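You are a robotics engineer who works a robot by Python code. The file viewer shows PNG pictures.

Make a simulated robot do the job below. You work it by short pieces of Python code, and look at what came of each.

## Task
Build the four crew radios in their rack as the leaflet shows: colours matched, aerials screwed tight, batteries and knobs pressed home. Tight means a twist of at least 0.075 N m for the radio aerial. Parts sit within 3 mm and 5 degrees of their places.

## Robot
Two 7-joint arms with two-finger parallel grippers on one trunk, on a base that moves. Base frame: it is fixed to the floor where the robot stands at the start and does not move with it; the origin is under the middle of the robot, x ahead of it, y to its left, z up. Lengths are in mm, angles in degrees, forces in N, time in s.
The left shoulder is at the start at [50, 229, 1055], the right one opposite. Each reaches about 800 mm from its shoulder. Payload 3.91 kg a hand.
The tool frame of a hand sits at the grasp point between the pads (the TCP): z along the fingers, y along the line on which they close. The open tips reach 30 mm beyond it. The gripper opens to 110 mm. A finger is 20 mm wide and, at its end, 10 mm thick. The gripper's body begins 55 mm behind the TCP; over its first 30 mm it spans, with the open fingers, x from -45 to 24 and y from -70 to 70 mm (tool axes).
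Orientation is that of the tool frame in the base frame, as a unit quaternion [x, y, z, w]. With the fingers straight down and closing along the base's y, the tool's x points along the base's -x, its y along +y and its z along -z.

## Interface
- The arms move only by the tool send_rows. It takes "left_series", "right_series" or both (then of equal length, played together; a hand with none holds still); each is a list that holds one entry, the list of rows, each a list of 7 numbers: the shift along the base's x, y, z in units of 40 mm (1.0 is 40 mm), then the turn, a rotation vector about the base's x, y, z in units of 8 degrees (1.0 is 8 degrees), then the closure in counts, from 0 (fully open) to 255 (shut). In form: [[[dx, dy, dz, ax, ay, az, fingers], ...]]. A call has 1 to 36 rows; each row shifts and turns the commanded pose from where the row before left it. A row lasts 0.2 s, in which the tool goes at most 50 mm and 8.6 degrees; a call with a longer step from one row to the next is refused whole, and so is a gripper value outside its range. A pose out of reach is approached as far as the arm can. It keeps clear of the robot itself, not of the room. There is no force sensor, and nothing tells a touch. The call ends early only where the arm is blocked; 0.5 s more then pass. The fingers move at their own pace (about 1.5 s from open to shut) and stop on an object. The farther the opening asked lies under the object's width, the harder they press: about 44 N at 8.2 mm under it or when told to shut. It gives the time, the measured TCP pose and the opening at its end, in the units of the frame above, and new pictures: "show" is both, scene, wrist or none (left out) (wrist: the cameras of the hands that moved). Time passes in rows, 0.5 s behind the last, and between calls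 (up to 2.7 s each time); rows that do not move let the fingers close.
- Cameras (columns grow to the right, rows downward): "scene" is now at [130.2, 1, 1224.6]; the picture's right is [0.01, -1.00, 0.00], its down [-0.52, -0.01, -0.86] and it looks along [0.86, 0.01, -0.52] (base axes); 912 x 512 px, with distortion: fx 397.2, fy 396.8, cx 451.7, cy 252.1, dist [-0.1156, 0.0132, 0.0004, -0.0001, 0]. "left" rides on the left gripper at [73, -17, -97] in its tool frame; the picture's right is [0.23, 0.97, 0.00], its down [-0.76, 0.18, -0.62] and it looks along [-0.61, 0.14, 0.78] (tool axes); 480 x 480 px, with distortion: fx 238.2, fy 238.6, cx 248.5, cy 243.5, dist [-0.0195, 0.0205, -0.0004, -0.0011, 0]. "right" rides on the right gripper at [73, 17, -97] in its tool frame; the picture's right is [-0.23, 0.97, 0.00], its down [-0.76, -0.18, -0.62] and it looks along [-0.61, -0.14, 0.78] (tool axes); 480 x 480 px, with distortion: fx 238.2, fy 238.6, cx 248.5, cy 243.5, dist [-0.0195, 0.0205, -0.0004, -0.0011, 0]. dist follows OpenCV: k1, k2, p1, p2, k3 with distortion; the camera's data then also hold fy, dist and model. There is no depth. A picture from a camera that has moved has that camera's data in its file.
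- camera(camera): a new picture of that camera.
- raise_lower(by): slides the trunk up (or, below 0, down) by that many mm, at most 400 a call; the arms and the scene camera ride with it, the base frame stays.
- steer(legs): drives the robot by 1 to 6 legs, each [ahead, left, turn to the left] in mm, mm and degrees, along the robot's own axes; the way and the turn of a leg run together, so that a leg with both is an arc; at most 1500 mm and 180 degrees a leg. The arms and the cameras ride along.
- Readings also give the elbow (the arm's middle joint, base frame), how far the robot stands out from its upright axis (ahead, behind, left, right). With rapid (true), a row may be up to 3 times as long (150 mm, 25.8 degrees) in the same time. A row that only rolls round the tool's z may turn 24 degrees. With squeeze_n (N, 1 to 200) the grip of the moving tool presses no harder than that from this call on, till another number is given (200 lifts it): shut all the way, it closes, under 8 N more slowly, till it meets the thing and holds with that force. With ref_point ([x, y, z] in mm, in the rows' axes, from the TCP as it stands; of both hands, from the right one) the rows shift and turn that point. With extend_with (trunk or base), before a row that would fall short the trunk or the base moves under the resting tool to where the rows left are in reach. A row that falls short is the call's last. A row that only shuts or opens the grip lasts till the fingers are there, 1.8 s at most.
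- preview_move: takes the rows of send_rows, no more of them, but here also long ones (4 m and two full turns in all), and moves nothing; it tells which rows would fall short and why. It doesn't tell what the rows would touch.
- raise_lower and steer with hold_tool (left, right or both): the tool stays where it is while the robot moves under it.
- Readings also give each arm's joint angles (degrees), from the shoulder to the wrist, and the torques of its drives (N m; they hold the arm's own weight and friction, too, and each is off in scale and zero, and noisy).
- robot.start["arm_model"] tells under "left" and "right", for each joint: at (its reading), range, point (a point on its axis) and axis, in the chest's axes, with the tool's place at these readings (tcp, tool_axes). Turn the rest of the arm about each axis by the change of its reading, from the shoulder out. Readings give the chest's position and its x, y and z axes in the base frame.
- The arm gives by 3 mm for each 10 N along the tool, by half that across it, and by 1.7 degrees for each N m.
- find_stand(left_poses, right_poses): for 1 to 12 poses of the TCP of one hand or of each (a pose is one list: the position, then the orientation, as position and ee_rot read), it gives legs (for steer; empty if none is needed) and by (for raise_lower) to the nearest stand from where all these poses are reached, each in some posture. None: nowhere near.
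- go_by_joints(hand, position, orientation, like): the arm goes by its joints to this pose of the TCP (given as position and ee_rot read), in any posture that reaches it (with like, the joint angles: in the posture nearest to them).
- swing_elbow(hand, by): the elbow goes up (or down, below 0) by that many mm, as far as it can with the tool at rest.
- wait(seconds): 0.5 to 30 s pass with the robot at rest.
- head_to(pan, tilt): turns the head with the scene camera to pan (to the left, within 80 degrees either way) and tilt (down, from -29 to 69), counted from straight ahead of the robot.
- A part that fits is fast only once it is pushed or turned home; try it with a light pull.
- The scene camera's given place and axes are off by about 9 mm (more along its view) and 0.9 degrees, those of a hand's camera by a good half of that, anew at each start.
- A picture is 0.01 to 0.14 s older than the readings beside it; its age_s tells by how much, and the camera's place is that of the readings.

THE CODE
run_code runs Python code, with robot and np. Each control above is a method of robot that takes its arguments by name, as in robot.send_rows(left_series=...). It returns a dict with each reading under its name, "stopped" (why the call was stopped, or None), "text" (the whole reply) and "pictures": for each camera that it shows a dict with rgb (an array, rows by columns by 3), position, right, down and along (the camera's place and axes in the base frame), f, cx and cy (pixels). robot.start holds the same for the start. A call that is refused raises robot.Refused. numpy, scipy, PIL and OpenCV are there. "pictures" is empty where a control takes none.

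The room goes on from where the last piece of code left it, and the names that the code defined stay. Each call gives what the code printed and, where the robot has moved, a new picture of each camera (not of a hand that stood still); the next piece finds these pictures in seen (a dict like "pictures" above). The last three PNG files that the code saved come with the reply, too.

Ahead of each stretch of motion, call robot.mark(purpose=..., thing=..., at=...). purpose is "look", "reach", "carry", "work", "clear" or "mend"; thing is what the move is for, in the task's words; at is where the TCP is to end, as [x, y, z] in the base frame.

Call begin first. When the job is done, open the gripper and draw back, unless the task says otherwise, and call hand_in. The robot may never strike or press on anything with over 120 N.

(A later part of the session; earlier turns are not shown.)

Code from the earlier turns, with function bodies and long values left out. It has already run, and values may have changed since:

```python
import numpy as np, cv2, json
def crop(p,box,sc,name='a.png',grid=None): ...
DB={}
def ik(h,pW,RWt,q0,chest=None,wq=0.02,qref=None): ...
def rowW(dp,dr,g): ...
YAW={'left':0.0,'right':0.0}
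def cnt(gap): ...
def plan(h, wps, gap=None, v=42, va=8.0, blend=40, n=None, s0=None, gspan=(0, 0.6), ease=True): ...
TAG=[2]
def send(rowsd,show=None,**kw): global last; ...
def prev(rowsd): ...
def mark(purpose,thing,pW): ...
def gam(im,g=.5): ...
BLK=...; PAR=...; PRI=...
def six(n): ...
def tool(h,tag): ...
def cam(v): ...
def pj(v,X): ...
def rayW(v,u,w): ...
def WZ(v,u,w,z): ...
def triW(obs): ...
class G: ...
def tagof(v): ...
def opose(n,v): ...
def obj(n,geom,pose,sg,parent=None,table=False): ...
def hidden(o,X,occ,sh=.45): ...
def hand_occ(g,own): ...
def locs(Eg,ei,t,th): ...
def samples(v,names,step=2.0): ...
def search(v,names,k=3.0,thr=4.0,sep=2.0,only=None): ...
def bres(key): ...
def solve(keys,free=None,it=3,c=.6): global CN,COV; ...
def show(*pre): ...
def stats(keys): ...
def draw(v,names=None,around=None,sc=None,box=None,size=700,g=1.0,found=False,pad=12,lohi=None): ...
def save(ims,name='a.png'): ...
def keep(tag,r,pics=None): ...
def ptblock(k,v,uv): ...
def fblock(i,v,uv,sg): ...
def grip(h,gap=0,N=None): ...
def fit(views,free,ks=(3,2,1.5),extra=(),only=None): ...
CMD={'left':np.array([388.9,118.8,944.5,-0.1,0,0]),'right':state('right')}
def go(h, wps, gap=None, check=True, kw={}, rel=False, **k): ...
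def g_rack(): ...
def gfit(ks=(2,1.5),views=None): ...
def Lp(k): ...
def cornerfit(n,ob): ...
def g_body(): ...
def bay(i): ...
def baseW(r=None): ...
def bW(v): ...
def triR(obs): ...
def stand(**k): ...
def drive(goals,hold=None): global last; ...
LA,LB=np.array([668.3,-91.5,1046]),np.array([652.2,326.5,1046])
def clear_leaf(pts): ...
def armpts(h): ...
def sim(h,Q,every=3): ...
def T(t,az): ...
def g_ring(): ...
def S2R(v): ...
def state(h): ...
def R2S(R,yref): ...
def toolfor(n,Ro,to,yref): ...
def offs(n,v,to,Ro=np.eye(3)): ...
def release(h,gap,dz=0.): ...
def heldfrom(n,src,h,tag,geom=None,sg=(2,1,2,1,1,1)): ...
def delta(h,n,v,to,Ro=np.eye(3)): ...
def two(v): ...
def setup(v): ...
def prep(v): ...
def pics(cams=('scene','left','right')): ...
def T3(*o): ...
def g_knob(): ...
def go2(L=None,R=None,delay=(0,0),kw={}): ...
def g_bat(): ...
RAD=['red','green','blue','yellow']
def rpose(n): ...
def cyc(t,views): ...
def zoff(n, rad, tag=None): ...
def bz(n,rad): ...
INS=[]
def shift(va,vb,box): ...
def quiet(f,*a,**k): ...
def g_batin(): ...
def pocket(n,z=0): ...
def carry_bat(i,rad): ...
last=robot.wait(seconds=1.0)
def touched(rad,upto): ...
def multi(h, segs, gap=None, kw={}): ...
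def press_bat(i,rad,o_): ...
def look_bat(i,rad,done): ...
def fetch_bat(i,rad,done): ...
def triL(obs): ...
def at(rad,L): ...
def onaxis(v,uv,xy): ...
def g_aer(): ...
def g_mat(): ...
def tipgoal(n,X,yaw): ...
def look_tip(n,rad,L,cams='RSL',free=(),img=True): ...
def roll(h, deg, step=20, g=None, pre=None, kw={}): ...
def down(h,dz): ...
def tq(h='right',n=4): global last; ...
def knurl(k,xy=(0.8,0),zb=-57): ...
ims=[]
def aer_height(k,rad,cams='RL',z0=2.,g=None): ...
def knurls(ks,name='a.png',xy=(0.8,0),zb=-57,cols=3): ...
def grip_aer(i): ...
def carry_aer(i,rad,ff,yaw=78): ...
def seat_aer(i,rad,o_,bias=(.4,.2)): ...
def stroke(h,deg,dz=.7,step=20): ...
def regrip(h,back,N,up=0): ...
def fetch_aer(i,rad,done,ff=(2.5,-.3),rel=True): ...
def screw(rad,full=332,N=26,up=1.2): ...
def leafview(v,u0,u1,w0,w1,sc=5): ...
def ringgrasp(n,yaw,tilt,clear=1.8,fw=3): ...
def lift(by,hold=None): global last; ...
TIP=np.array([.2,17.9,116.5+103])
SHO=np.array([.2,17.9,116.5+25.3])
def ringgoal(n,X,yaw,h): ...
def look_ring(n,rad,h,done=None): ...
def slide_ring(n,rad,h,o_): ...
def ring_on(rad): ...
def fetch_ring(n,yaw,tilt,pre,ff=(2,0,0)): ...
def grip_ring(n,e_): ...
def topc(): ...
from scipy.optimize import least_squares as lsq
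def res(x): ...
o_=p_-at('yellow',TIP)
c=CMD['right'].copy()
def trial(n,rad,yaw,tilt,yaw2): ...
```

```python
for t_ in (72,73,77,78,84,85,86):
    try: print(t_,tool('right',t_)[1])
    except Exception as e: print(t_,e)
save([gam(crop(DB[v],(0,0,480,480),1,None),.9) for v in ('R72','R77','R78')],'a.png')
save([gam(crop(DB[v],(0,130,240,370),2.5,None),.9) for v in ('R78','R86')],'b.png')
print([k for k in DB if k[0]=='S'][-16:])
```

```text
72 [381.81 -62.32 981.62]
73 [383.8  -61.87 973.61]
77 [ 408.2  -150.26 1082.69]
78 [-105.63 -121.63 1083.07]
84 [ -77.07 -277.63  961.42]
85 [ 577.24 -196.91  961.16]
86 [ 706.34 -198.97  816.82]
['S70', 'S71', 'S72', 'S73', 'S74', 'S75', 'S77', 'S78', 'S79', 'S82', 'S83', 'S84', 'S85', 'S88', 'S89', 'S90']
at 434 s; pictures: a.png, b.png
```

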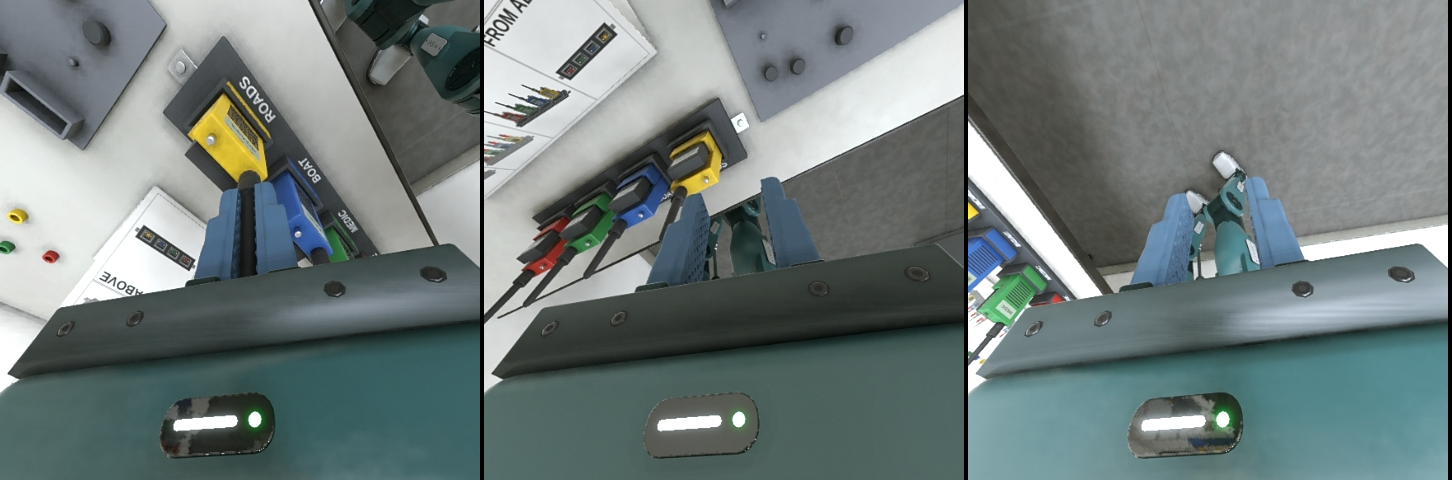

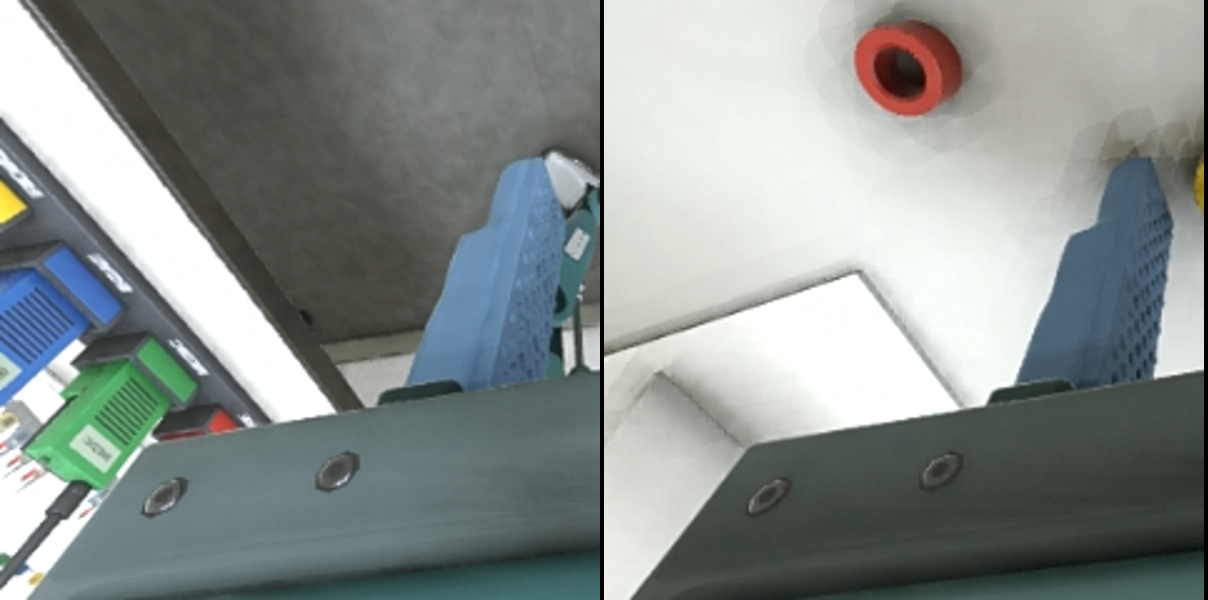

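```python
LEAF=np.array([ (1-s)*((1-u)*np.array([521,-98,782.])+u*np.array([504,320,782.]))+s*((1-u)*LA+u*LB) for s in np.linspace(0,1,40) for u in np.r_[0,np.linspace(.02,1,30)]])
WHIP=np.array([at(r,TIP)-[0,0,z] for r in RAD for z in np.linspace(0,100,21)])
def boxd(P,lo,hi): return np.linalg.norm(np.maximum(np.maximum(np.array(lo)-P,P-np.array(hi)),0),axis=1).min()
def handclear(S,P,h='right'):
    L=S2R(S).inv().apply(P-S[:3]); sy=1 if h=='right' else -1
    return min(boxd(L,[-45,-70,-85],[24,70,-55]),boxd(L,[-45,-75,-125],[32,75,-85]),boxd(L,[20,17*sy-25,-130],[95,17*sy+25,-85]))
def segd(P,a,b):
    t=np.clip((P-a)@(b-a)/((b-a)@(b-a)),0,1); return np.linalg.norm(P-a-t[:,None]*(b-a),axis=1).min()
def sim2(h,Q,P,every=1,q=None,verbose=False):
    q=np.array(last[h+'_joint angles']) if q is None else q; out=[]
    for i in range(1,len(Q)):
        q,e_,pts=ik(h,Q[i][:3],S2R(Q[i]),q); out.append([handclear(Q[i],P,h),segd(P,pts[5],Q[i][:3]+(pts[5]-Q[i][:3])*.6),segd(P,pts[3],pts[5]),segd(P,pts[1],pts[3]),e_])
        if verbose and (i%every==0 or i==len(Q)-1): print(Q[i].round(),q.round(),'elb',pts[3].round(),np.round(out[-1]))
    out=np.array(out); return np.r_[out[:,:4].min(0),out[:,4].max()].round(),q
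def trial(n,yaw,tilt,pre):
    G_,u_=ringgrasp(n,yaw,tilt); T_=G_
    rows1,Q1=plan('right',pre+[tuple(T_+np.r_[-u_*tilt*.8,75,0,0,0]),tuple(T_+np.r_[-u_*tilt*.2,24,0,0,0]),tuple(T_)],s0=c,blend=[30]*(len(pre))+[35,5],v=36)
    print(n,yaw,tilt,G_.round(),prev({'right':rows1})[0][:100],'hand,wrist,forearm,upper,ik',sim2('right',Q1,LEAF)[0]); return Q1
for yaw,tilt in ((-165,15),(-150,15),(-150,19),(-140,19),(-140,22)):
    trial('ringR',yaw,tilt,[(c[0],c[1],1075,c[3],c[4],c[5]),(560,-215,1050,(yaw*2+c[3])/3,-tilt*.7,0),(690,-205,950,yaw,-tilt,0)])
```

```text
ringR -165 15 [ 751. -139.  816. -165.  -15.    0.] every row is in reach hand,wrist,forearm,upper,ik [  6.  69.  69. 270.   0.]
ringR -150 15 [ 751. -140.  816. -150.  -15.    0.] every row is in reach hand,wrist,forearm,upper,ik [ 19.  85.  84. 269.   0.]
ringR -150 19 [ 749. -141.  816. -150.  -19.    0.] every row is in reach hand,wrist,forearm,upper,ik [ 19.  88.  88. 287.   0.]
ringR -140 19 [ 750. -142.  816. -140.  -19.    0.] every row is in reach hand,wrist,forearm,upper,ik [ 26. 100. 100. 283.   0.]
ringR -140 22 [ 749. -143.  816. -140.  -22.    0.] every row is in reach hand,wrist,forearm,upper,ik [ 28. 105. 106. 295.   0.]
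at 434 s; pictures: scene
```

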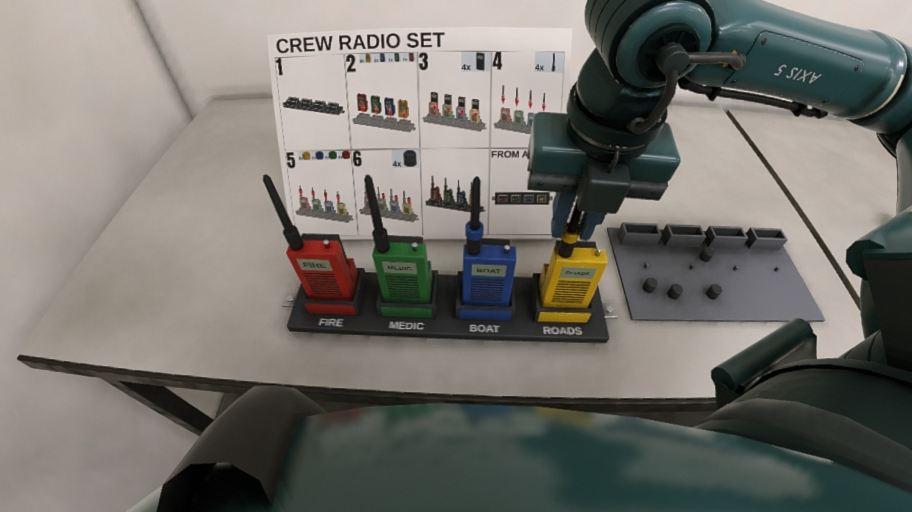

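```python
def ringpath(n,yaw,tilt,pre,ff=(1,0,0),s0=None):
    G_,u_=ringgrasp(n,yaw,tilt); T_=G_+np.r_[ff,0,0,0]
    rows1,Q1=plan('right',pre+[tuple(T_+np.r_[-u_*tilt*.25,22,0,0,0])],s0=CMD['right'] if s0 is None else s0,blend=[30]+[60]*(len(pre)-1),v=38,gap=36,gspan=(0.2,.5))
    rows2,Q2=plan('right',[T_+[0,0,2,0,0,0]],s0=Q1[-1],v=7,ease=False)
    for j,r_ in enumerate(rows2): r_[6]=cnt(36-4*(j+1)/len(rows2))
    return G_,rows1+rows2,np.r_[Q1,Q2[1:]]
yaw,tilt=-145,17
pre=[(c[0],c[1],1078,c[3],c[4],c[5]),(560,-215,1040,-160,-13,0),(695,-205,915,yaw,-tilt,0),(735,-155,862,yaw,-tilt,0)]
G_,rows,Q=ringpath('ringR',yaw,tilt,pre)
print(G_,len(rows),prev({'right':rows})[0][:100]); r_,qg=sim2('right',Q,LEAF,every=2,verbose=True); print(r_, sim2('right',Q[4:],WHIP)[0])
# carry afterwards
tg=np.r_[at('red',TIP)+[-4,0,6+34],-180,-tilt,0]
back=[(738,-152,860,yaw,-tilt,0),(690,-205,920,yaw,-tilt,0),(540,-195,1060,-160,-tilt,0),(430,-60,1090,-170,-tilt,0),(tg[0],tg[1]-20,1080,*tg[3:]),tuple(tg),tuple(tg-[0,0,84,0,0,0])]
rows,Q=plan('right',back,s0=Q[-1],blend=[30,60,80,80,15,2])
print(sim2('right',Q,LEAF,q=qg)[0]); print(sim2('right',Q,WHIP,q=qg,verbose=True,every=2)[0])
```

```text
[ 750.53 -141.27  815.91 -145.    -17.      0.  ] 22 every row is in reach
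[ 384.  -62. 1009. -184.   -8.    0.] [ 95.  67. -74. 138. -80. 104. 101.] elb [ 385. -352. 1127.] [205. 298. 332. 386.   0.]
[ 396.  -73. 1073. -182.   -8.    0.] [103.  66. -68. 131. -72. 112.  96.] elb [ 384. -350. 1147.] [227. 320. 351. 393.   0.]
[ 450. -120. 1064. -175.  -10.    0.] [ 99.  76. -69. 126. -80. 110.  71.] elb [ 349. -389. 1130.] [184. 273. 326. 433.   0.]
[ 503. -166. 1052. -168.  -11.    0.] [ 96.  83. -71. 117. -86. 105.  48.] elb [ 324. -411. 1121.] [151. 235. 291. 454.   0.]
[ 560. -205. 1032. -160.  -13.    0.] [ 93.  85. -73. 106. -90.  98.  27.] elb [ 316. -417. 1117.] [128. 205. 260. 458.   0.]
[ 616. -211.  988. -154.  -15.    0.] [ 88.  81. -77.  95. -93.  87.  13.] elb [ 333. -404. 1111.] [ 84. 163. 212. 443.   0.]
[ 668. -206.  940. -148.  -16.    0.] [ 83.  74. -79.  81. -93.  78.   1.] elb [ 361. -379. 1100.] [ 50. 133. 168. 410.   0.]
[ 714. -182.  890. -145.  -17.    0.] [ 79.  64. -80.  67. -92.  71.  -7.] elb [ 394. -338. 1083.] [ 33. 115. 125. 355.   0.]
[ 743. -148.  848. -145.  -17.    0.] [ 76.  53. -81.  53. -92.  67. -10.] elb [ 419. -289. 1064.] [ 39.  95.  95. 299.   0.]
[ 749. -143.  831. -145.  -17.    0.] [ 75.  50. -81.  49. -92.  65. -12.] elb [ 424. -276. 1057.] [ 44.  95.  94. 285.   0.]
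[ 752. -141.  818. -145.  -17.    0.] [ 74.  49. -81.  46. -92.  64. -14.] elb [ 426. -269. 1051.] [ 49.  98.  95. 277.   0.]
[ 33.  94.  94. 277.   0.] [ 94. 171. 209. 186.   0.]
[ 30.  96.  95. 256.   0.]
[ 738. -153.  856. -145.  -17.    0.] [ 77.  55. -81.  56. -93.  68.  -9.] elb [ 415. -299. 1068.] [255. 331. 234. 209.   0.]
[ 695. -193.  912. -146.  -17.    0.] [ 81.  68. -79.  73. -92.  74.  -5.] elb [ 380. -358. 1091.] [232. 317. 272. 246.   0.]
[ 638. -202.  968. -150.  -17.    0.] [ 85.  78. -77.  91. -93.  82.   8.] elb [ 343. -396. 1106.] [191. 279. 280. 266.   0.]
[ 579. -196. 1023. -156.  -17.    0.] [ 90.  84. -73. 105. -92.  91.  22.] elb [ 319. -415. 1115.] [152. 248. 278. 273.   0.]
[ 518. -163. 1063. -162.  -17.    0.] [ 96.  83. -69. 117. -88. 101.  41.] elb [ 321. -413. 1121.] [115. 216. 266. 273.   0.]
[ 466. -103. 1080. -167.  -17.    0.] [100.  74. -67. 125. -84. 107.  63.] elb [ 356. -382. 1133.] [104. 186. 245. 263.   0.]
[ 429.  -32. 1087. -171.  -17.    0.] [103.  59. -69. 127. -82. 110.  84.] elb [ 404. -318. 1155.] [112. 183. 226. 239.   0.]
[ 411.   47. 1086. -174.  -17.    0.] [104.  42. -73. 121. -84. 110.  98.] elb [ 435. -234. 1174.] [115. 180. 206. 205.   0.]
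[ 397.  127. 1083. -177.  -17.    0.] [105.  26. -76. 110. -87. 109. 106.] elb [ 440. -150. 1187.] [116. 178. 193. 177.   0.]
[ 383.  206. 1080. -180.  -17.    0.] [106.  11. -79.  96. -89. 108. 109.] elb [ 424.  -71. 1195.] [117. 180. 184. 164.   0.]
[ 381.  236. 1014. -180.  -17.    0.] [100.   7. -85.  94. -96. 102. 111.] elb [ 423.  -46. 1163.] [ 55. 114. 154. 138.   0.]
[ 381.  236.  971. -180.  -17.    0.] [  96.    8.  -88.   95. -100.   98.  112.] elb [ 427.  -47. 1142.] [ 14.  75. 130. 121.   0.]
[ 14.  75. 130. 121.   0.]
at 434 s; pictures: scene
```

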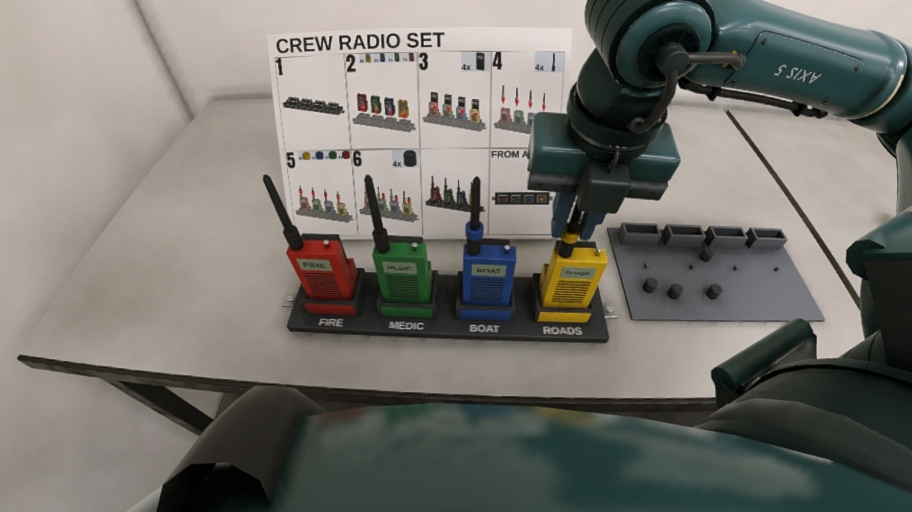

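```python
h='right'
mark('clear','yellow ring',np.r_[CMD[h][:2],1078])
send({h:[rowW([0,0,3],[0,0,0],cnt(32)),[0,0,0,0,0,0,cnt(32)]]}); CMD[h][2]+=3; ring_on('yellow')
c=CMD[h].copy(); yaw,tilt=-145,17
pre=[(c[0],c[1],1082,c[3],c[4],c[5]),(560,-215,1040,-160,-13,0),(695,-205,915,yaw,-tilt,0),(735,-155,862,yaw,-tilt,0)]
G_,rows,Q=ringpath('ringR',yaw,tilt,pre,ff=(2,0,0))
tx=prev({'right':rows})[0]; assert 'every row' in tx,tx
mark('reach','red ring',G_)
send({h:rows}); CMD[h]=Q[-1].copy(); YAW[h]=yaw
t=pics(('right','scene')); print(state(h)-G_,last['right_finger_gap'])
quiet(fit,{f'R{t}':['ringR','ringG']},[],ks=(3,2,1.2)); e_=tool('right',t)[1]-G_[:3]; print('off grasp by',e_)
save([draw(f'R{t}',box=(205,160,295,250),size=540,g=.6),draw(f'R{t}',size=540,box=(0,0,480,480))])
```

```text
pictures 91
[ 1.28  0.99  0.89 -0.08  0.28  0.08] 31.6
off grasp by [1.29 0.79 2.51]
at 440 s; pictures: scene, right, a.png
```

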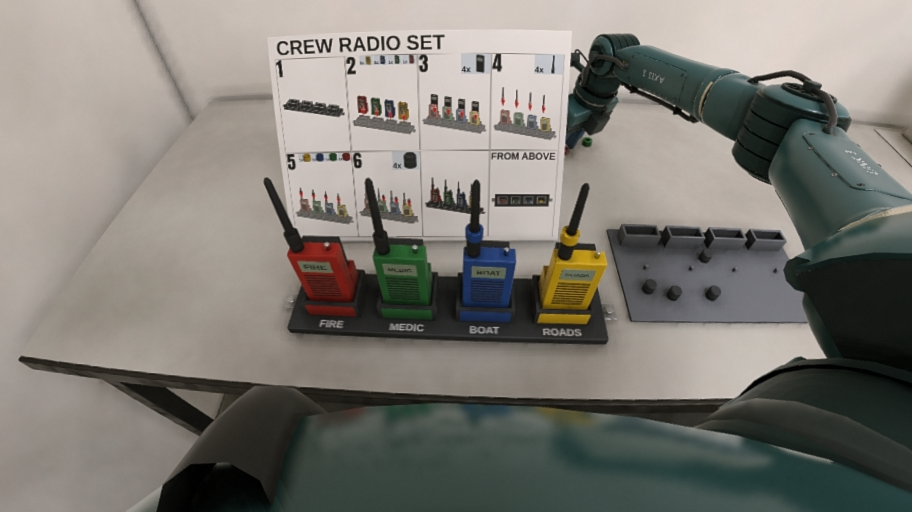

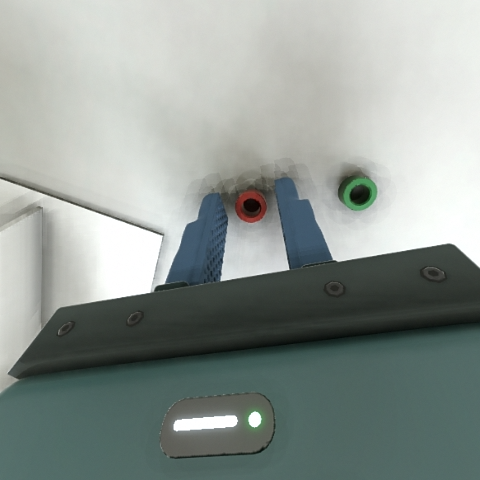

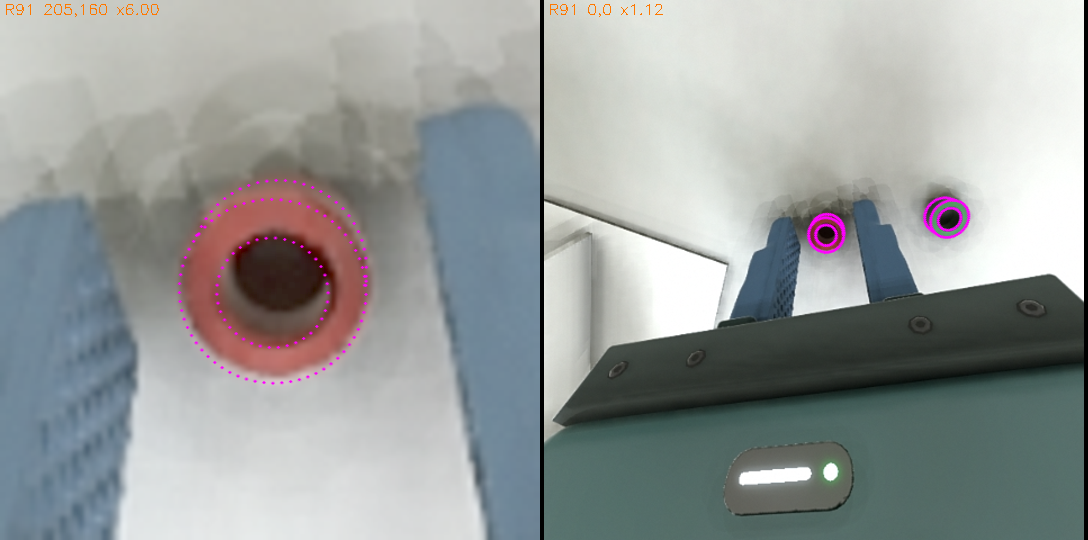

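```python
grip_ring('ringR',np.array([0,0,2.5]))
t=TAG[0]; print(state(h),tool(h,t)[1])
save([draw(f'R{t}',box=(214,171,284,241),size=490,g=.6),gam(crop(DB[f'R{t}'],(214,171,284,241),7,None),.6)])
```

```text
pictures 92
gap 18.0 [  6.11  -0.37 -32.    -0.33 -17.14 145.07]
[ 752.99 -139.04  814.9  -145.09  -17.21    0.28] [ 752.78 -140.18  814.88]
at 442 s; pictures: scene, right, a.png
```

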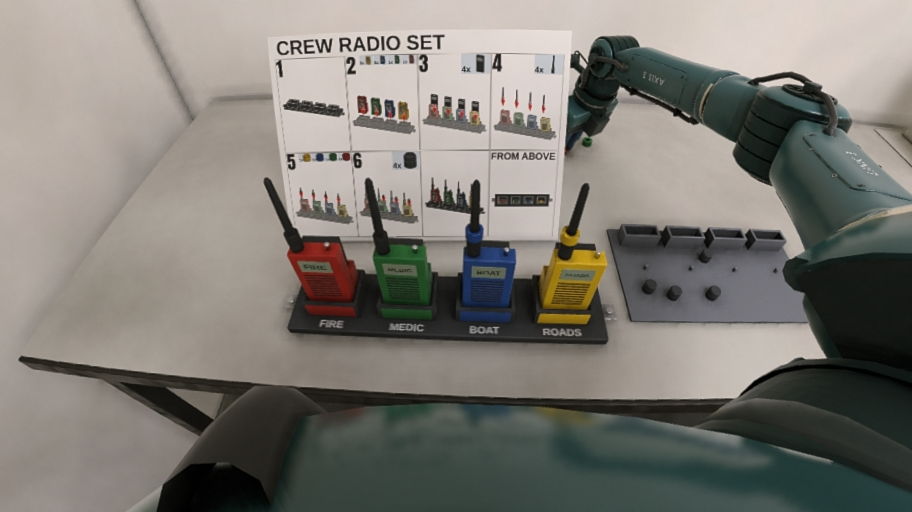

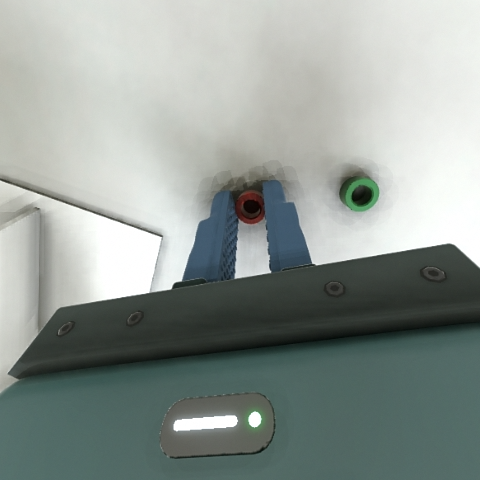

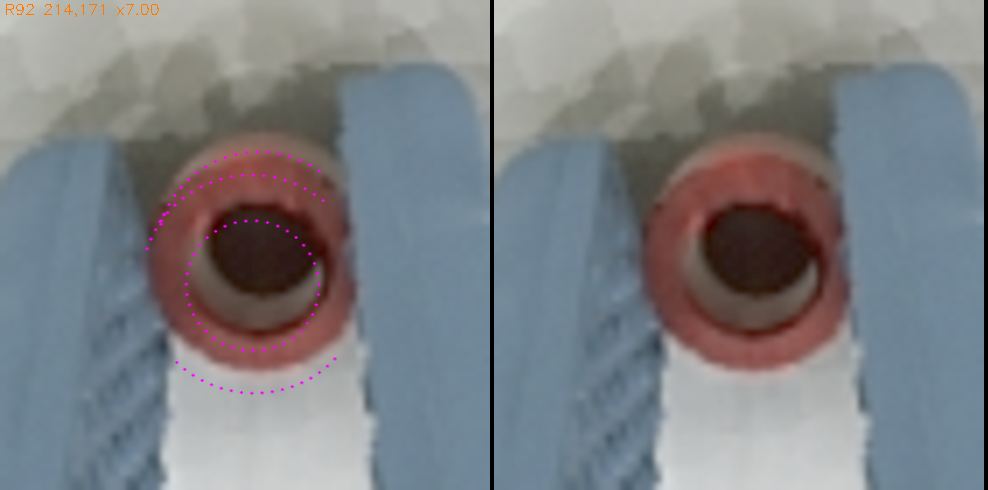

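```python
def reinit(n,v,uv,tilt,vert=-33.):
    def res(x):
        PAR[n+'.x'],PAR[n+'.y'],PAR[n+'.z']=x
        R,p=opose(n,v); return np.r_[pj(v,p+R@np.array([0,0,PAR['rg.h']]))[0]-uv,(x[2]*np.cos(np.radians(tilt))-x[0]*np.sin(np.radians(tilt))-vert)/1.]
    PAR[n+'.a']=0; PAR[n+'.b']=-tilt
    so=lsq(res,[4,0,-33]); res(so.x)
    for k,v_,s_ in zip('xyzab',[*so.x,0,-tilt],[1.5,.6,1.5,1,1.5]): PRI[n+'.'+k]=(v_,s_)
    quiet(fit,{v:[n]},[n],ks=(1.2,1.2)); print(so.x,six(n))
BLK.pop(('R92','ringR'),None)
reinit('ringRH','R92',np.array([249.7,207.8]),17.1,vert=-33.2)
im1=draw('R92',names=['ringRH'],box=(214,171,284,241),size=420,g=.6)
save([im1],'b.png')
tg=ringgoal('ringRH',at('red',TIP)+[0,0,7],-180,'right'); print(tg)
c=CMD[h]; tl_=tuple(tg[4:])
back=[(c[0]-10,c[1]-10,862,c[3],c[4],0),(690,-205,920,c[3],c[4],0),(540,-195,1060,-160,*tl_),(430,-60,1090,-170,*tl_),(tg[0],tg[1]-15,1082,*tg[3:]),(tg[0],tg[1],tg[2]+10,*tg[3:]),tuple(tg)]
rows,Q=plan('right',back,s0=c,blend=[30,60,80,80,25,5])
print(len(rows),prev({h:rows})[0][:200],sim2('right',Q,LEAF)[0],sim2('right',Q,WHIP)[0]); print(Q[-6:])
```

```text
[  4.52   0.19 -33.34] [  5.39   0.25 -33.9   -0.29 -17.46 145.07]
[ 379.75  236.41 1056.37 -180.    -17.46    0.29]
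22 every row is in reach [ 31.  97.  96. 274.   0.] [ 96. 155. 175. 156.   0.]
[[ 403.62   87.73 1085.8  -175.25  -17.46    0.29]
 [ 396.44  127.92 1084.66 -176.68  -17.46    0.29]
 [ 389.26  168.11 1083.52 -178.11  -17.46    0.29]
 [ 382.18  208.29 1081.86 -179.52  -17.46    0.29]
 [ 379.75  233.63 1069.2  -180.    -17.46    0.29]
 [ 379.75  236.41 1056.37 -180.    -17.46    0.29]]
at 442 s; pictures: scene, b.png
```

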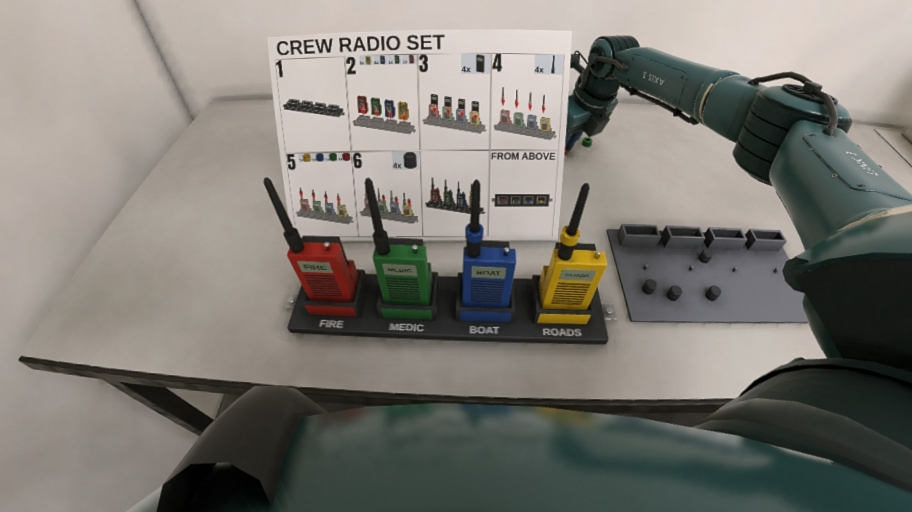

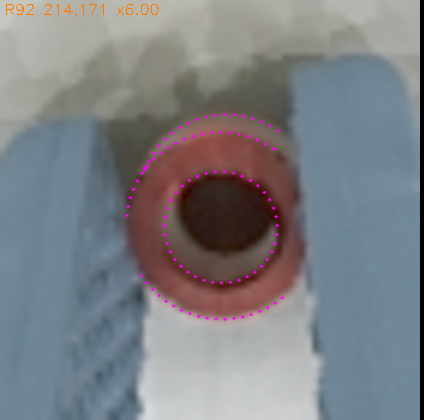

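```python
mark('carry','red ring',tg)
go('right',back,blend=[30,60,80,80,25,5])
o_=look_ring('ringRH','red','right')
```

```text
right 22 rows; at [ 379.55  236.17 1055.4  -179.92  -17.26    0.5 ] err [-0.19 -0.24 -0.97  0.08  0.2   0.21] gap 18.1 q [111.3, 6.5, -90.8, 91.0, -85.0, 97.4, 108.8] tq [12.62, 2.14, 6.13, -2.17, -0.35, 0.05, -0.04]
pictures 93
offset [-0.8  -0.04  5.63] axis [-0.  0.  1.] true-cmd [-1.09  0.09 -2.02] held [  4.93   0.51 -33.17  -0.37 -17.28]
at 446 s; pictures: scene, right, a.png
```

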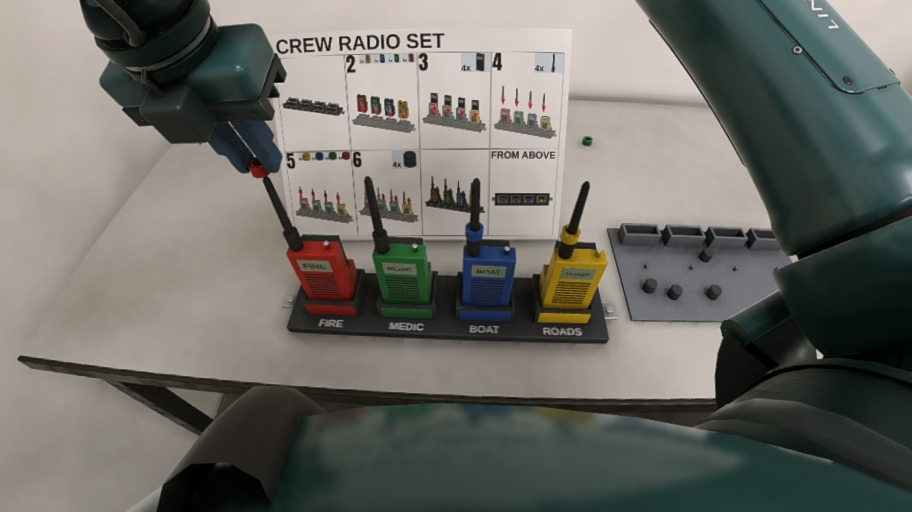

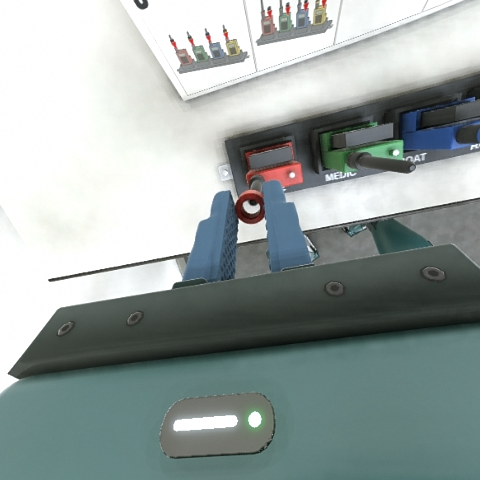

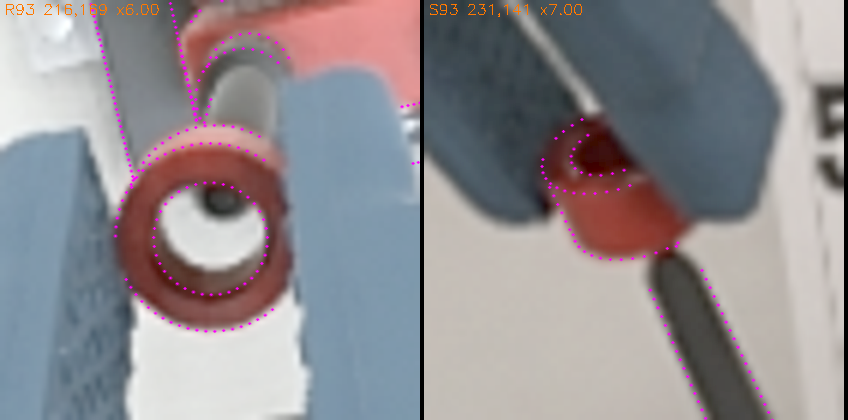

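```python
slide_ring('ringRH','red','right',o_)
```

```text
right 9 rows; at [ 377.82  235.23 1005.4  -180.03] err [-2.56 -1.2  -0.97 -0.03  0.29 -0.02] gap 18.1 tq [12.58, 1.42, 5.82, -2.46, -0.39, 0.07, -0.11]
right 6 rows; at [ 379.34  236.1   972.   -180.07] err [-1.05 -0.33  0.96 -0.07  0.1  -0.21] gap 18.1 tq [9.2, 1.07, 3.27, -1.06, 0.24, 0.05, -0.02]
pictures 94
ring over shoulder [ 0.06 -0.48  0.97] true-cmd [-1.14 -0.35  1.22]
at 450 s; pictures: scene, right, a.png
```

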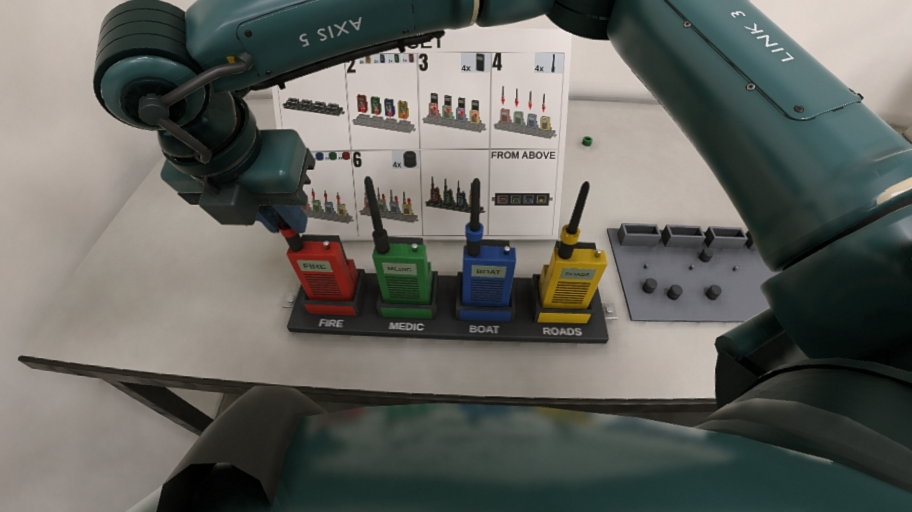

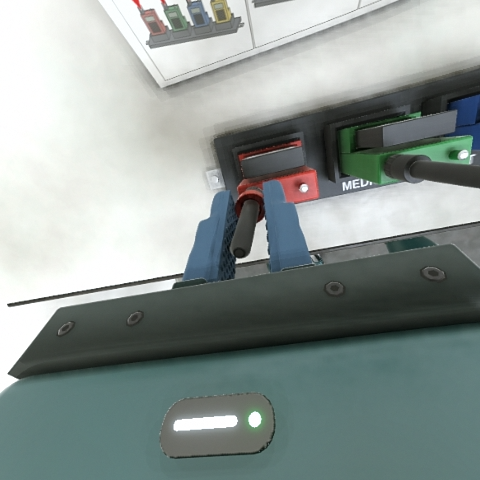

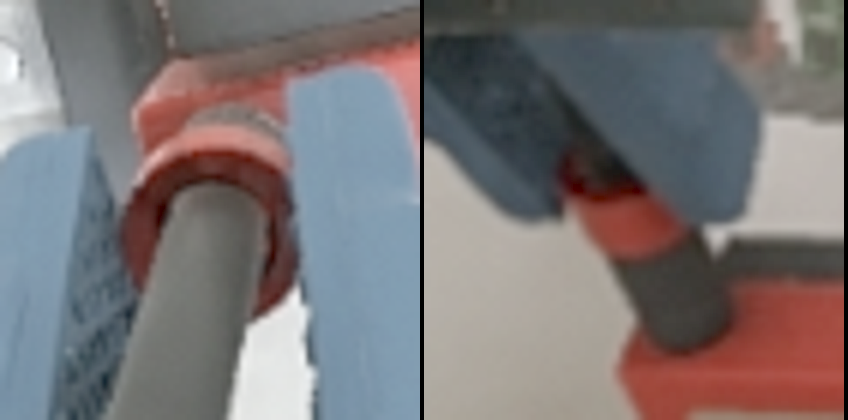

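```python
c=CMD[h].copy(); c[2]+=3
for yaw,tilt in ((-180,17),(-180,20),(-180,23)):
    pre=[(c[0],c[1],1084,c[3],c[4],c[5]),(425,-70,1085,-180,-tilt,0),(545,-205,1050,-180,-tilt,0),(700,-215,930,yaw,-tilt,0),(768,-195,870,yaw,-tilt,0)]
    G_,rows,Q=ringpath('ringG',yaw,tilt,pre,ff=(1.5,0,0),s0=c)
    print(G_,len(rows),prev({'right':rows})[0][:200]); r_,qg=sim2('right',Q,LEAF); print(r_,qg.round(), sim2('right',Q[4:],WHIP)[0])
print(Q[:8])
```

```text
[ 781.93 -192.75  815.91 -180.    -17.      0.  ] 29 every row is in reach
[ 38. 112. 112. 256.   0.] [ 79.  44. -94.  32. -88.  61.  15.] [100. 176. 191. 169.   0.]
[ 780.39 -192.75  815.91 -180.    -20.      0.  ] 29 every row is in reach
[ 38. 109. 109. 273.   0.] [ 80.  48. -97.  39. -90.  57.  20.] [ 96. 174. 208. 183.   0.]
[ 778.87 -192.75  815.82 -180.    -23.      0.  ] 29 every row is in reach
[ 37. 107. 107. 286.   0.] [ 80.  50. -99.  46. -93.  53.  25.] [ 92. 171. 220. 194.   0.]
[[ 380.39  236.44  974.04 -180.    -17.46    0.29]
 [ 380.39  236.44  986.39 -180.    -17.46    0.29]
 [ 380.39  236.44 1013.31 -180.    -17.46    0.29]
 [ 380.39  236.44 1050.72 -180.    -17.46    0.29]
 [ 382.65  220.92 1081.73 -180.    -17.74    0.28]
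 [ 387.99  184.18 1084.17 -180.    -18.4     0.24]
 [ 393.38  147.17 1084.29 -180.    -19.07    0.21]
 [ 398.77  110.16 1084.41 -180.    -19.74    0.17]]
at 450 s; pictures: scene
```

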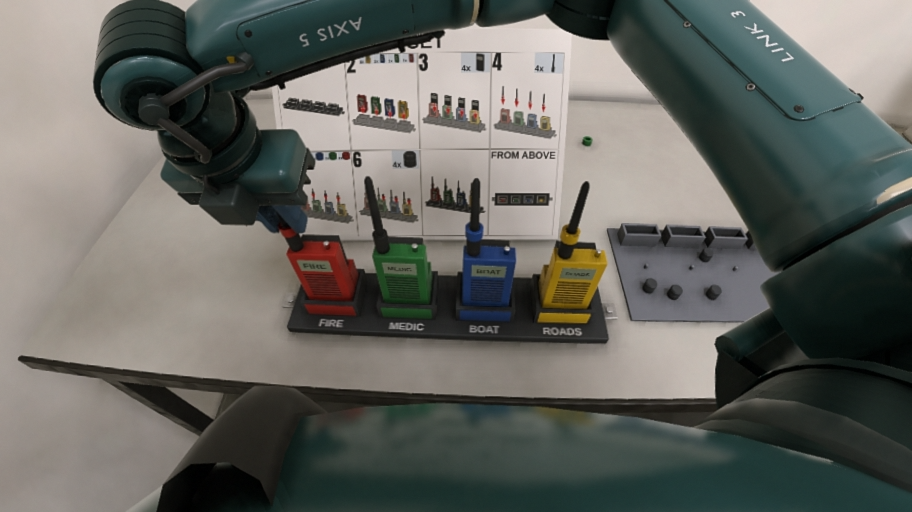

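```python
mark('clear','red ring',np.r_[CMD[h][:2],1084])
send({h:[rowW([0,0,3],[0,0,0],cnt(32)),[0,0,0,0,0,0,cnt(32)]]}); CMD[h][2]+=3; ring_on('red')
c=CMD[h].copy(); yaw,tilt=-180,20
pre=[(c[0],c[1],1087,c[3],c[4],c[5]),(425,-70,1085,-180,-tilt,0),(545,-205,1050,-180,-tilt,0),(700,-215,930,yaw,-tilt,0),(768,-195,870,yaw,-tilt,0)]
G_,rows,Q=ringpath('ringG',yaw,tilt,pre,ff=(1.5,0,-1))
tx=prev({'right':rows})[0]; assert 'every row' in tx,tx
mark('reach','green ring',G_)
send({h:rows}); CMD[h]=Q[-1].copy(); YAW[h]=yaw
t=pics(('right',)); print(state(h)-G_,last['right_finger_gap'])
quiet(fit,{f'R{t}':['ringG']},[],ks=(3,2,1.2)); e_=tool('right',t)[1]-G_[:3]; print('off grasp by',e_)
save([draw(f'R{t}',box=(205,160,295,250),size=540,g=.6)])
```

```text
pictures 95
[ 0.38 -0.53  0.09  0.02 -0.32  0.04] 31.8
off grasp by [-0.12 -0.55  0.42]
at 457 s; pictures: scene, right, a.png
```

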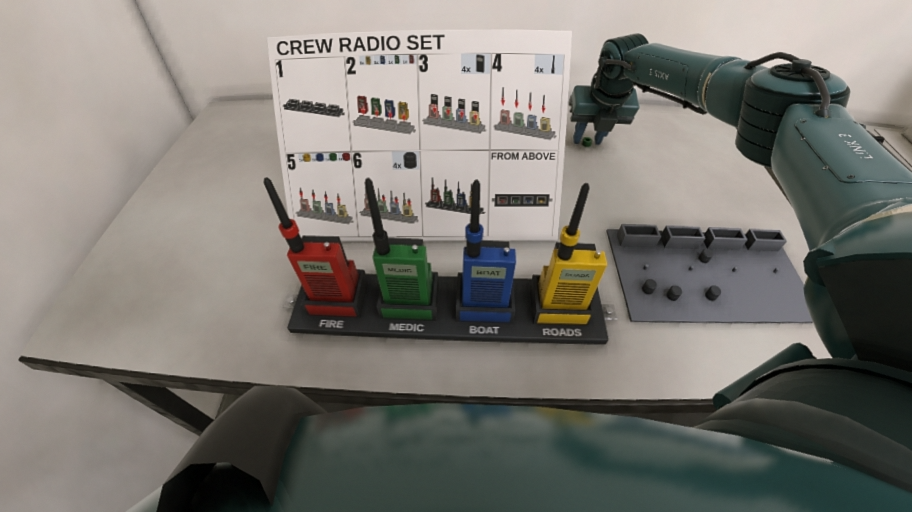

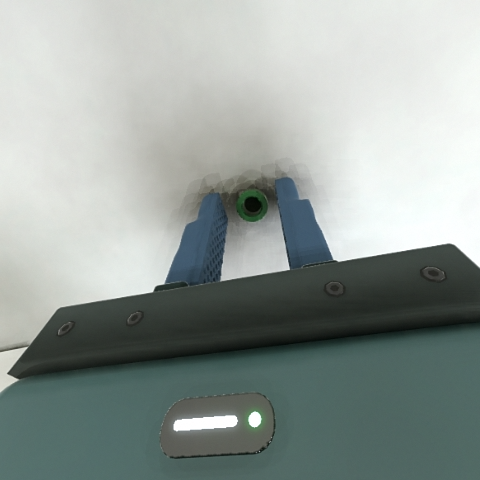

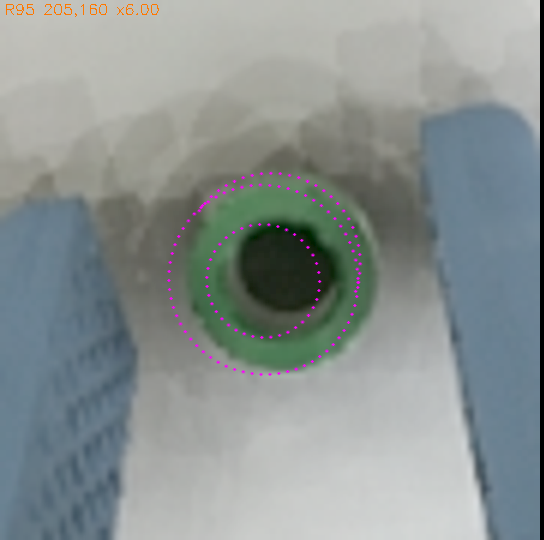

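```python
grip_ring('ringG',np.array([0,0,0.]))
t=TAG[0]; print(state(h),tool(h,t)[1])
BLK.pop((f'R{t}','ringG'),None)
reinit('ringGH',f'R{t}',np.array([249.7,206.0]),20.1,vert=-33.6)
save([draw(f'R{t}',names=['ringGH'],box=(214,171,284,241),size=490,g=.6),gam(crop(DB[f'R{t}'],(214,171,284,241),7,None),.6)])
tg=ringgoal('ringGH',at('green',TIP)+[0,0,7.5],-180,'right'); print(tg)
c=CMD[h]; tl_=tuple(tg[4:])
back=[(c[0]-10,c[1]-2,868,c[3],c[4],0),(700,-215,935,c[3],c[4],0),(545,-205,1055,-180,*tl_),(430,-60,1087,-180,*tl_),(tg[0],tg[1]-15,1082,*tg[3:]),(tg[0],tg[1],tg[2]+10,*tg[3:]),tuple(tg)]
rows,Q=plan('right',back,s0=c,blend=[30,60,80,80,25,5])
print(len(rows),prev({h:rows})[0][:200],sim2('right',Q,LEAF)[0],sim2('right',Q,WHIP)[0])
W2=np.array([at(r,TIP)-[0,0,z] for r in ('red','blue') for z in np.linspace(0,100,21)]); print([handclear(tg-[0,0,d,0,0,0],W2) for d in (60,75,86)])
```

```text
pictures 96
gap 18.1 [  4.78   0.33 -34.59  -0.16 -20.13 179.99]
[ 780.85 -193.06  815.8  -179.98  -20.15    0.23] [ 781.01 -192.57  816.62]
[  4.44   0.34 -34.15] [  4.55   0.28 -34.26  -0.65 -19.93 179.99]
[ 377.    137.24 1056.68 -180.    -19.93    0.65]
20 every row is in reach [ 40. 111. 111. 282.   0.] [ 96. 155. 212. 190.   0.]
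[np.float64(48.4784999520362), np.float64(37.97771608625567), np.float64(32.08292116034417)]
at 459 s; pictures: scene, right, a.png
```

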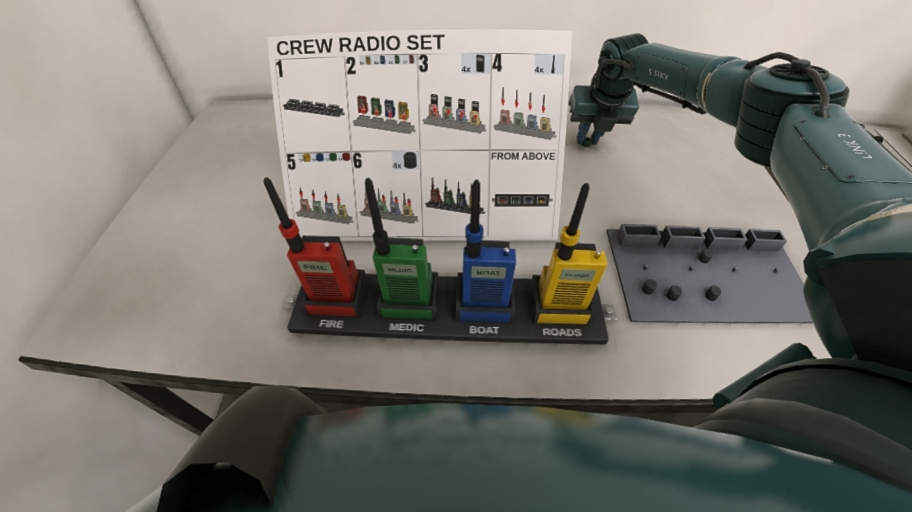

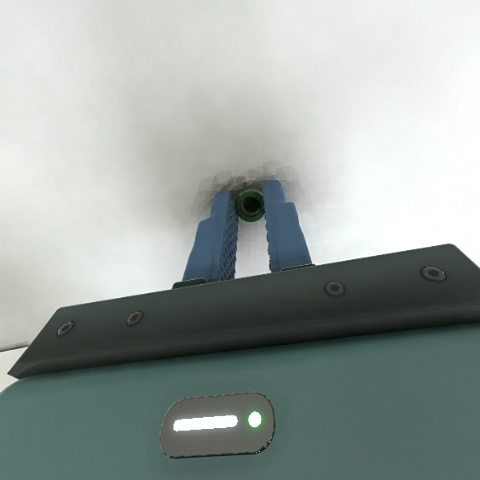

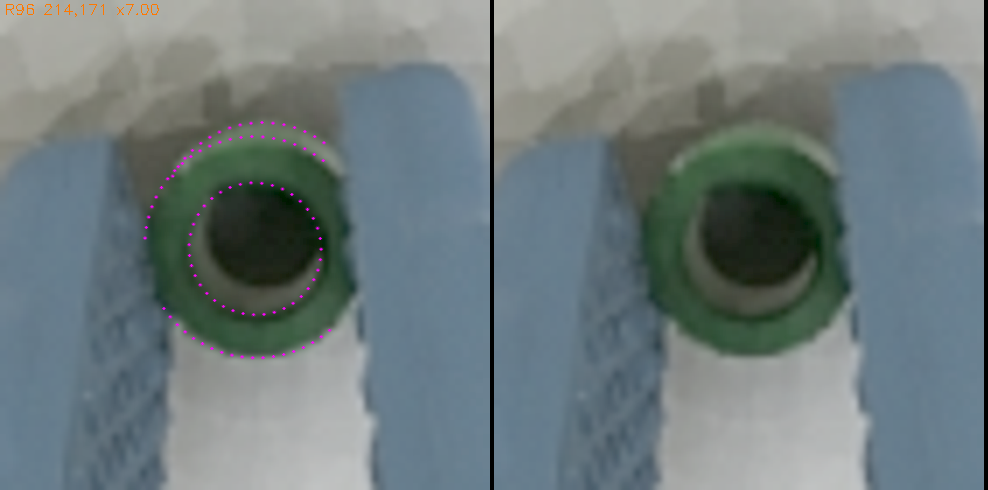

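```python
mark('carry','green ring',tg)
go('right',back,blend=[30,60,80,80,25,5])
o_=look_ring('ringGH','green','right')
```

```text
right 20 rows; at [ 376.69  138.27 1052.3  -180.09  -20.03    0.87] err [-0.31  1.03 -4.38 -0.09 -0.1   0.23] gap 18.1 q [113.7, 22.5, -90.4, 113.6, -84.2, 98.8, 115.1] tq [11.24, 0.97, 5.74, -2.43, -0.4, 0.13, 0.0]
pictures 97
offset [-2.55  1.67  2.07] axis [0.01 0.01 1.  ] true-cmd [-1.89  2.03 -4.35] held [  5.42   0.34 -35.23  -0.12 -20.82]
at 463 s; pictures: scene, right, a.png
```

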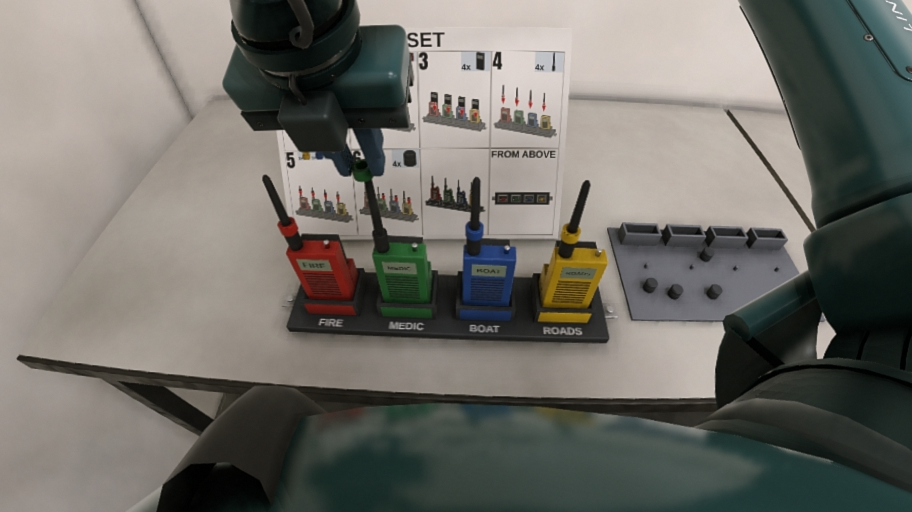

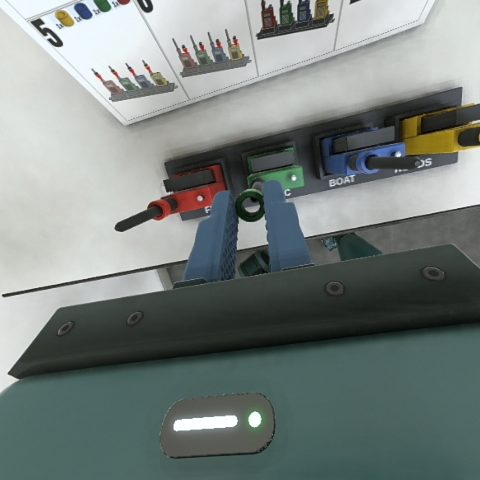

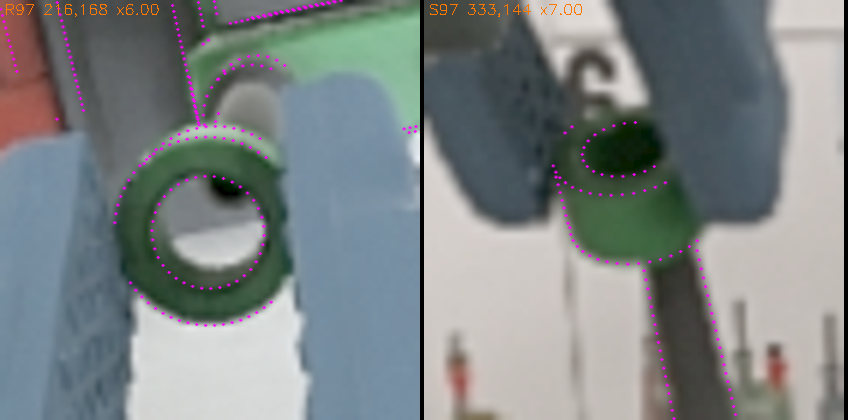

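```python
def slide_ring2(n,rad,h,o_,extra=0):
    cx,cy=-o_[0]*.95,-o_[1]*.9; trav=o_[2]+77.7+extra
    mark('work',f'{rad} ring',CMD[h]-[0,0,trav,0,0,0])
    e_=multi(h,[((cx,cy,-.5),2),((cx,cy,-15),5),((cx,cy,-50),11)])
    if e_[2]>5: print('held up'); return
    e_=multi(h,[((0,0,-(trav-58)),9),((0,0,-(trav-50)-2),3.5)])
    c=h[0].upper(); t=pics((h,'scene')); ns=['rack']+RAD+INS+[n]
    quiet(fit,{c+str(t):ns,'S'+str(t):ns},[rad,n],ks=(2.5,1.5)); v=c+str(t); print('ring over shoulder',opose(n,v)[1]-at(rad,SHO),'true-cmd',tool(h,t)[1]-CMD[h][:3])
    p_=at(rad,SHO); u=pj('S'+str(t),p_)[0]; uh=pj(v,p_)[0]
    save([gam(crop(DB[v],(int(uh[0]-35),int(uh[1]-35),int(uh[0]-35)+70,int(uh[1]-35)+70),6,None),.6),gam(crop(DB['S'+str(t)],(int(u[0]-30),int(u[1]-30),int(u[0]-30)+60,int(u[1]-30)+60),7,None),.6)])
slide_ring2('ringGH','green','right',o_,extra=1.5)
```

```text
right 9 rows; at [ 378.74  136.08 1004.5  -179.98] err [-0.68  0.34 -2.18  0.02 -0.07  0.14] gap 18.1 tq [11.33, -0.23, 5.9, -2.48, -0.3, 0.24, -0.12]
right 6 rows; at [ 378.87  135.79  973.4  -179.98] err [-0.55  0.05 -0.02  0.02 -0.13 -0.01] gap 18.1 tq [10.21, 1.22, 4.21, -1.16, -0.11, 0.5, -0.05]
pictures 98
ring over shoulder [ 1.44 -1.26  0.36] true-cmd [-0.38  0.11  0.38]
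at 467 s; pictures: scene, right, a.png
```

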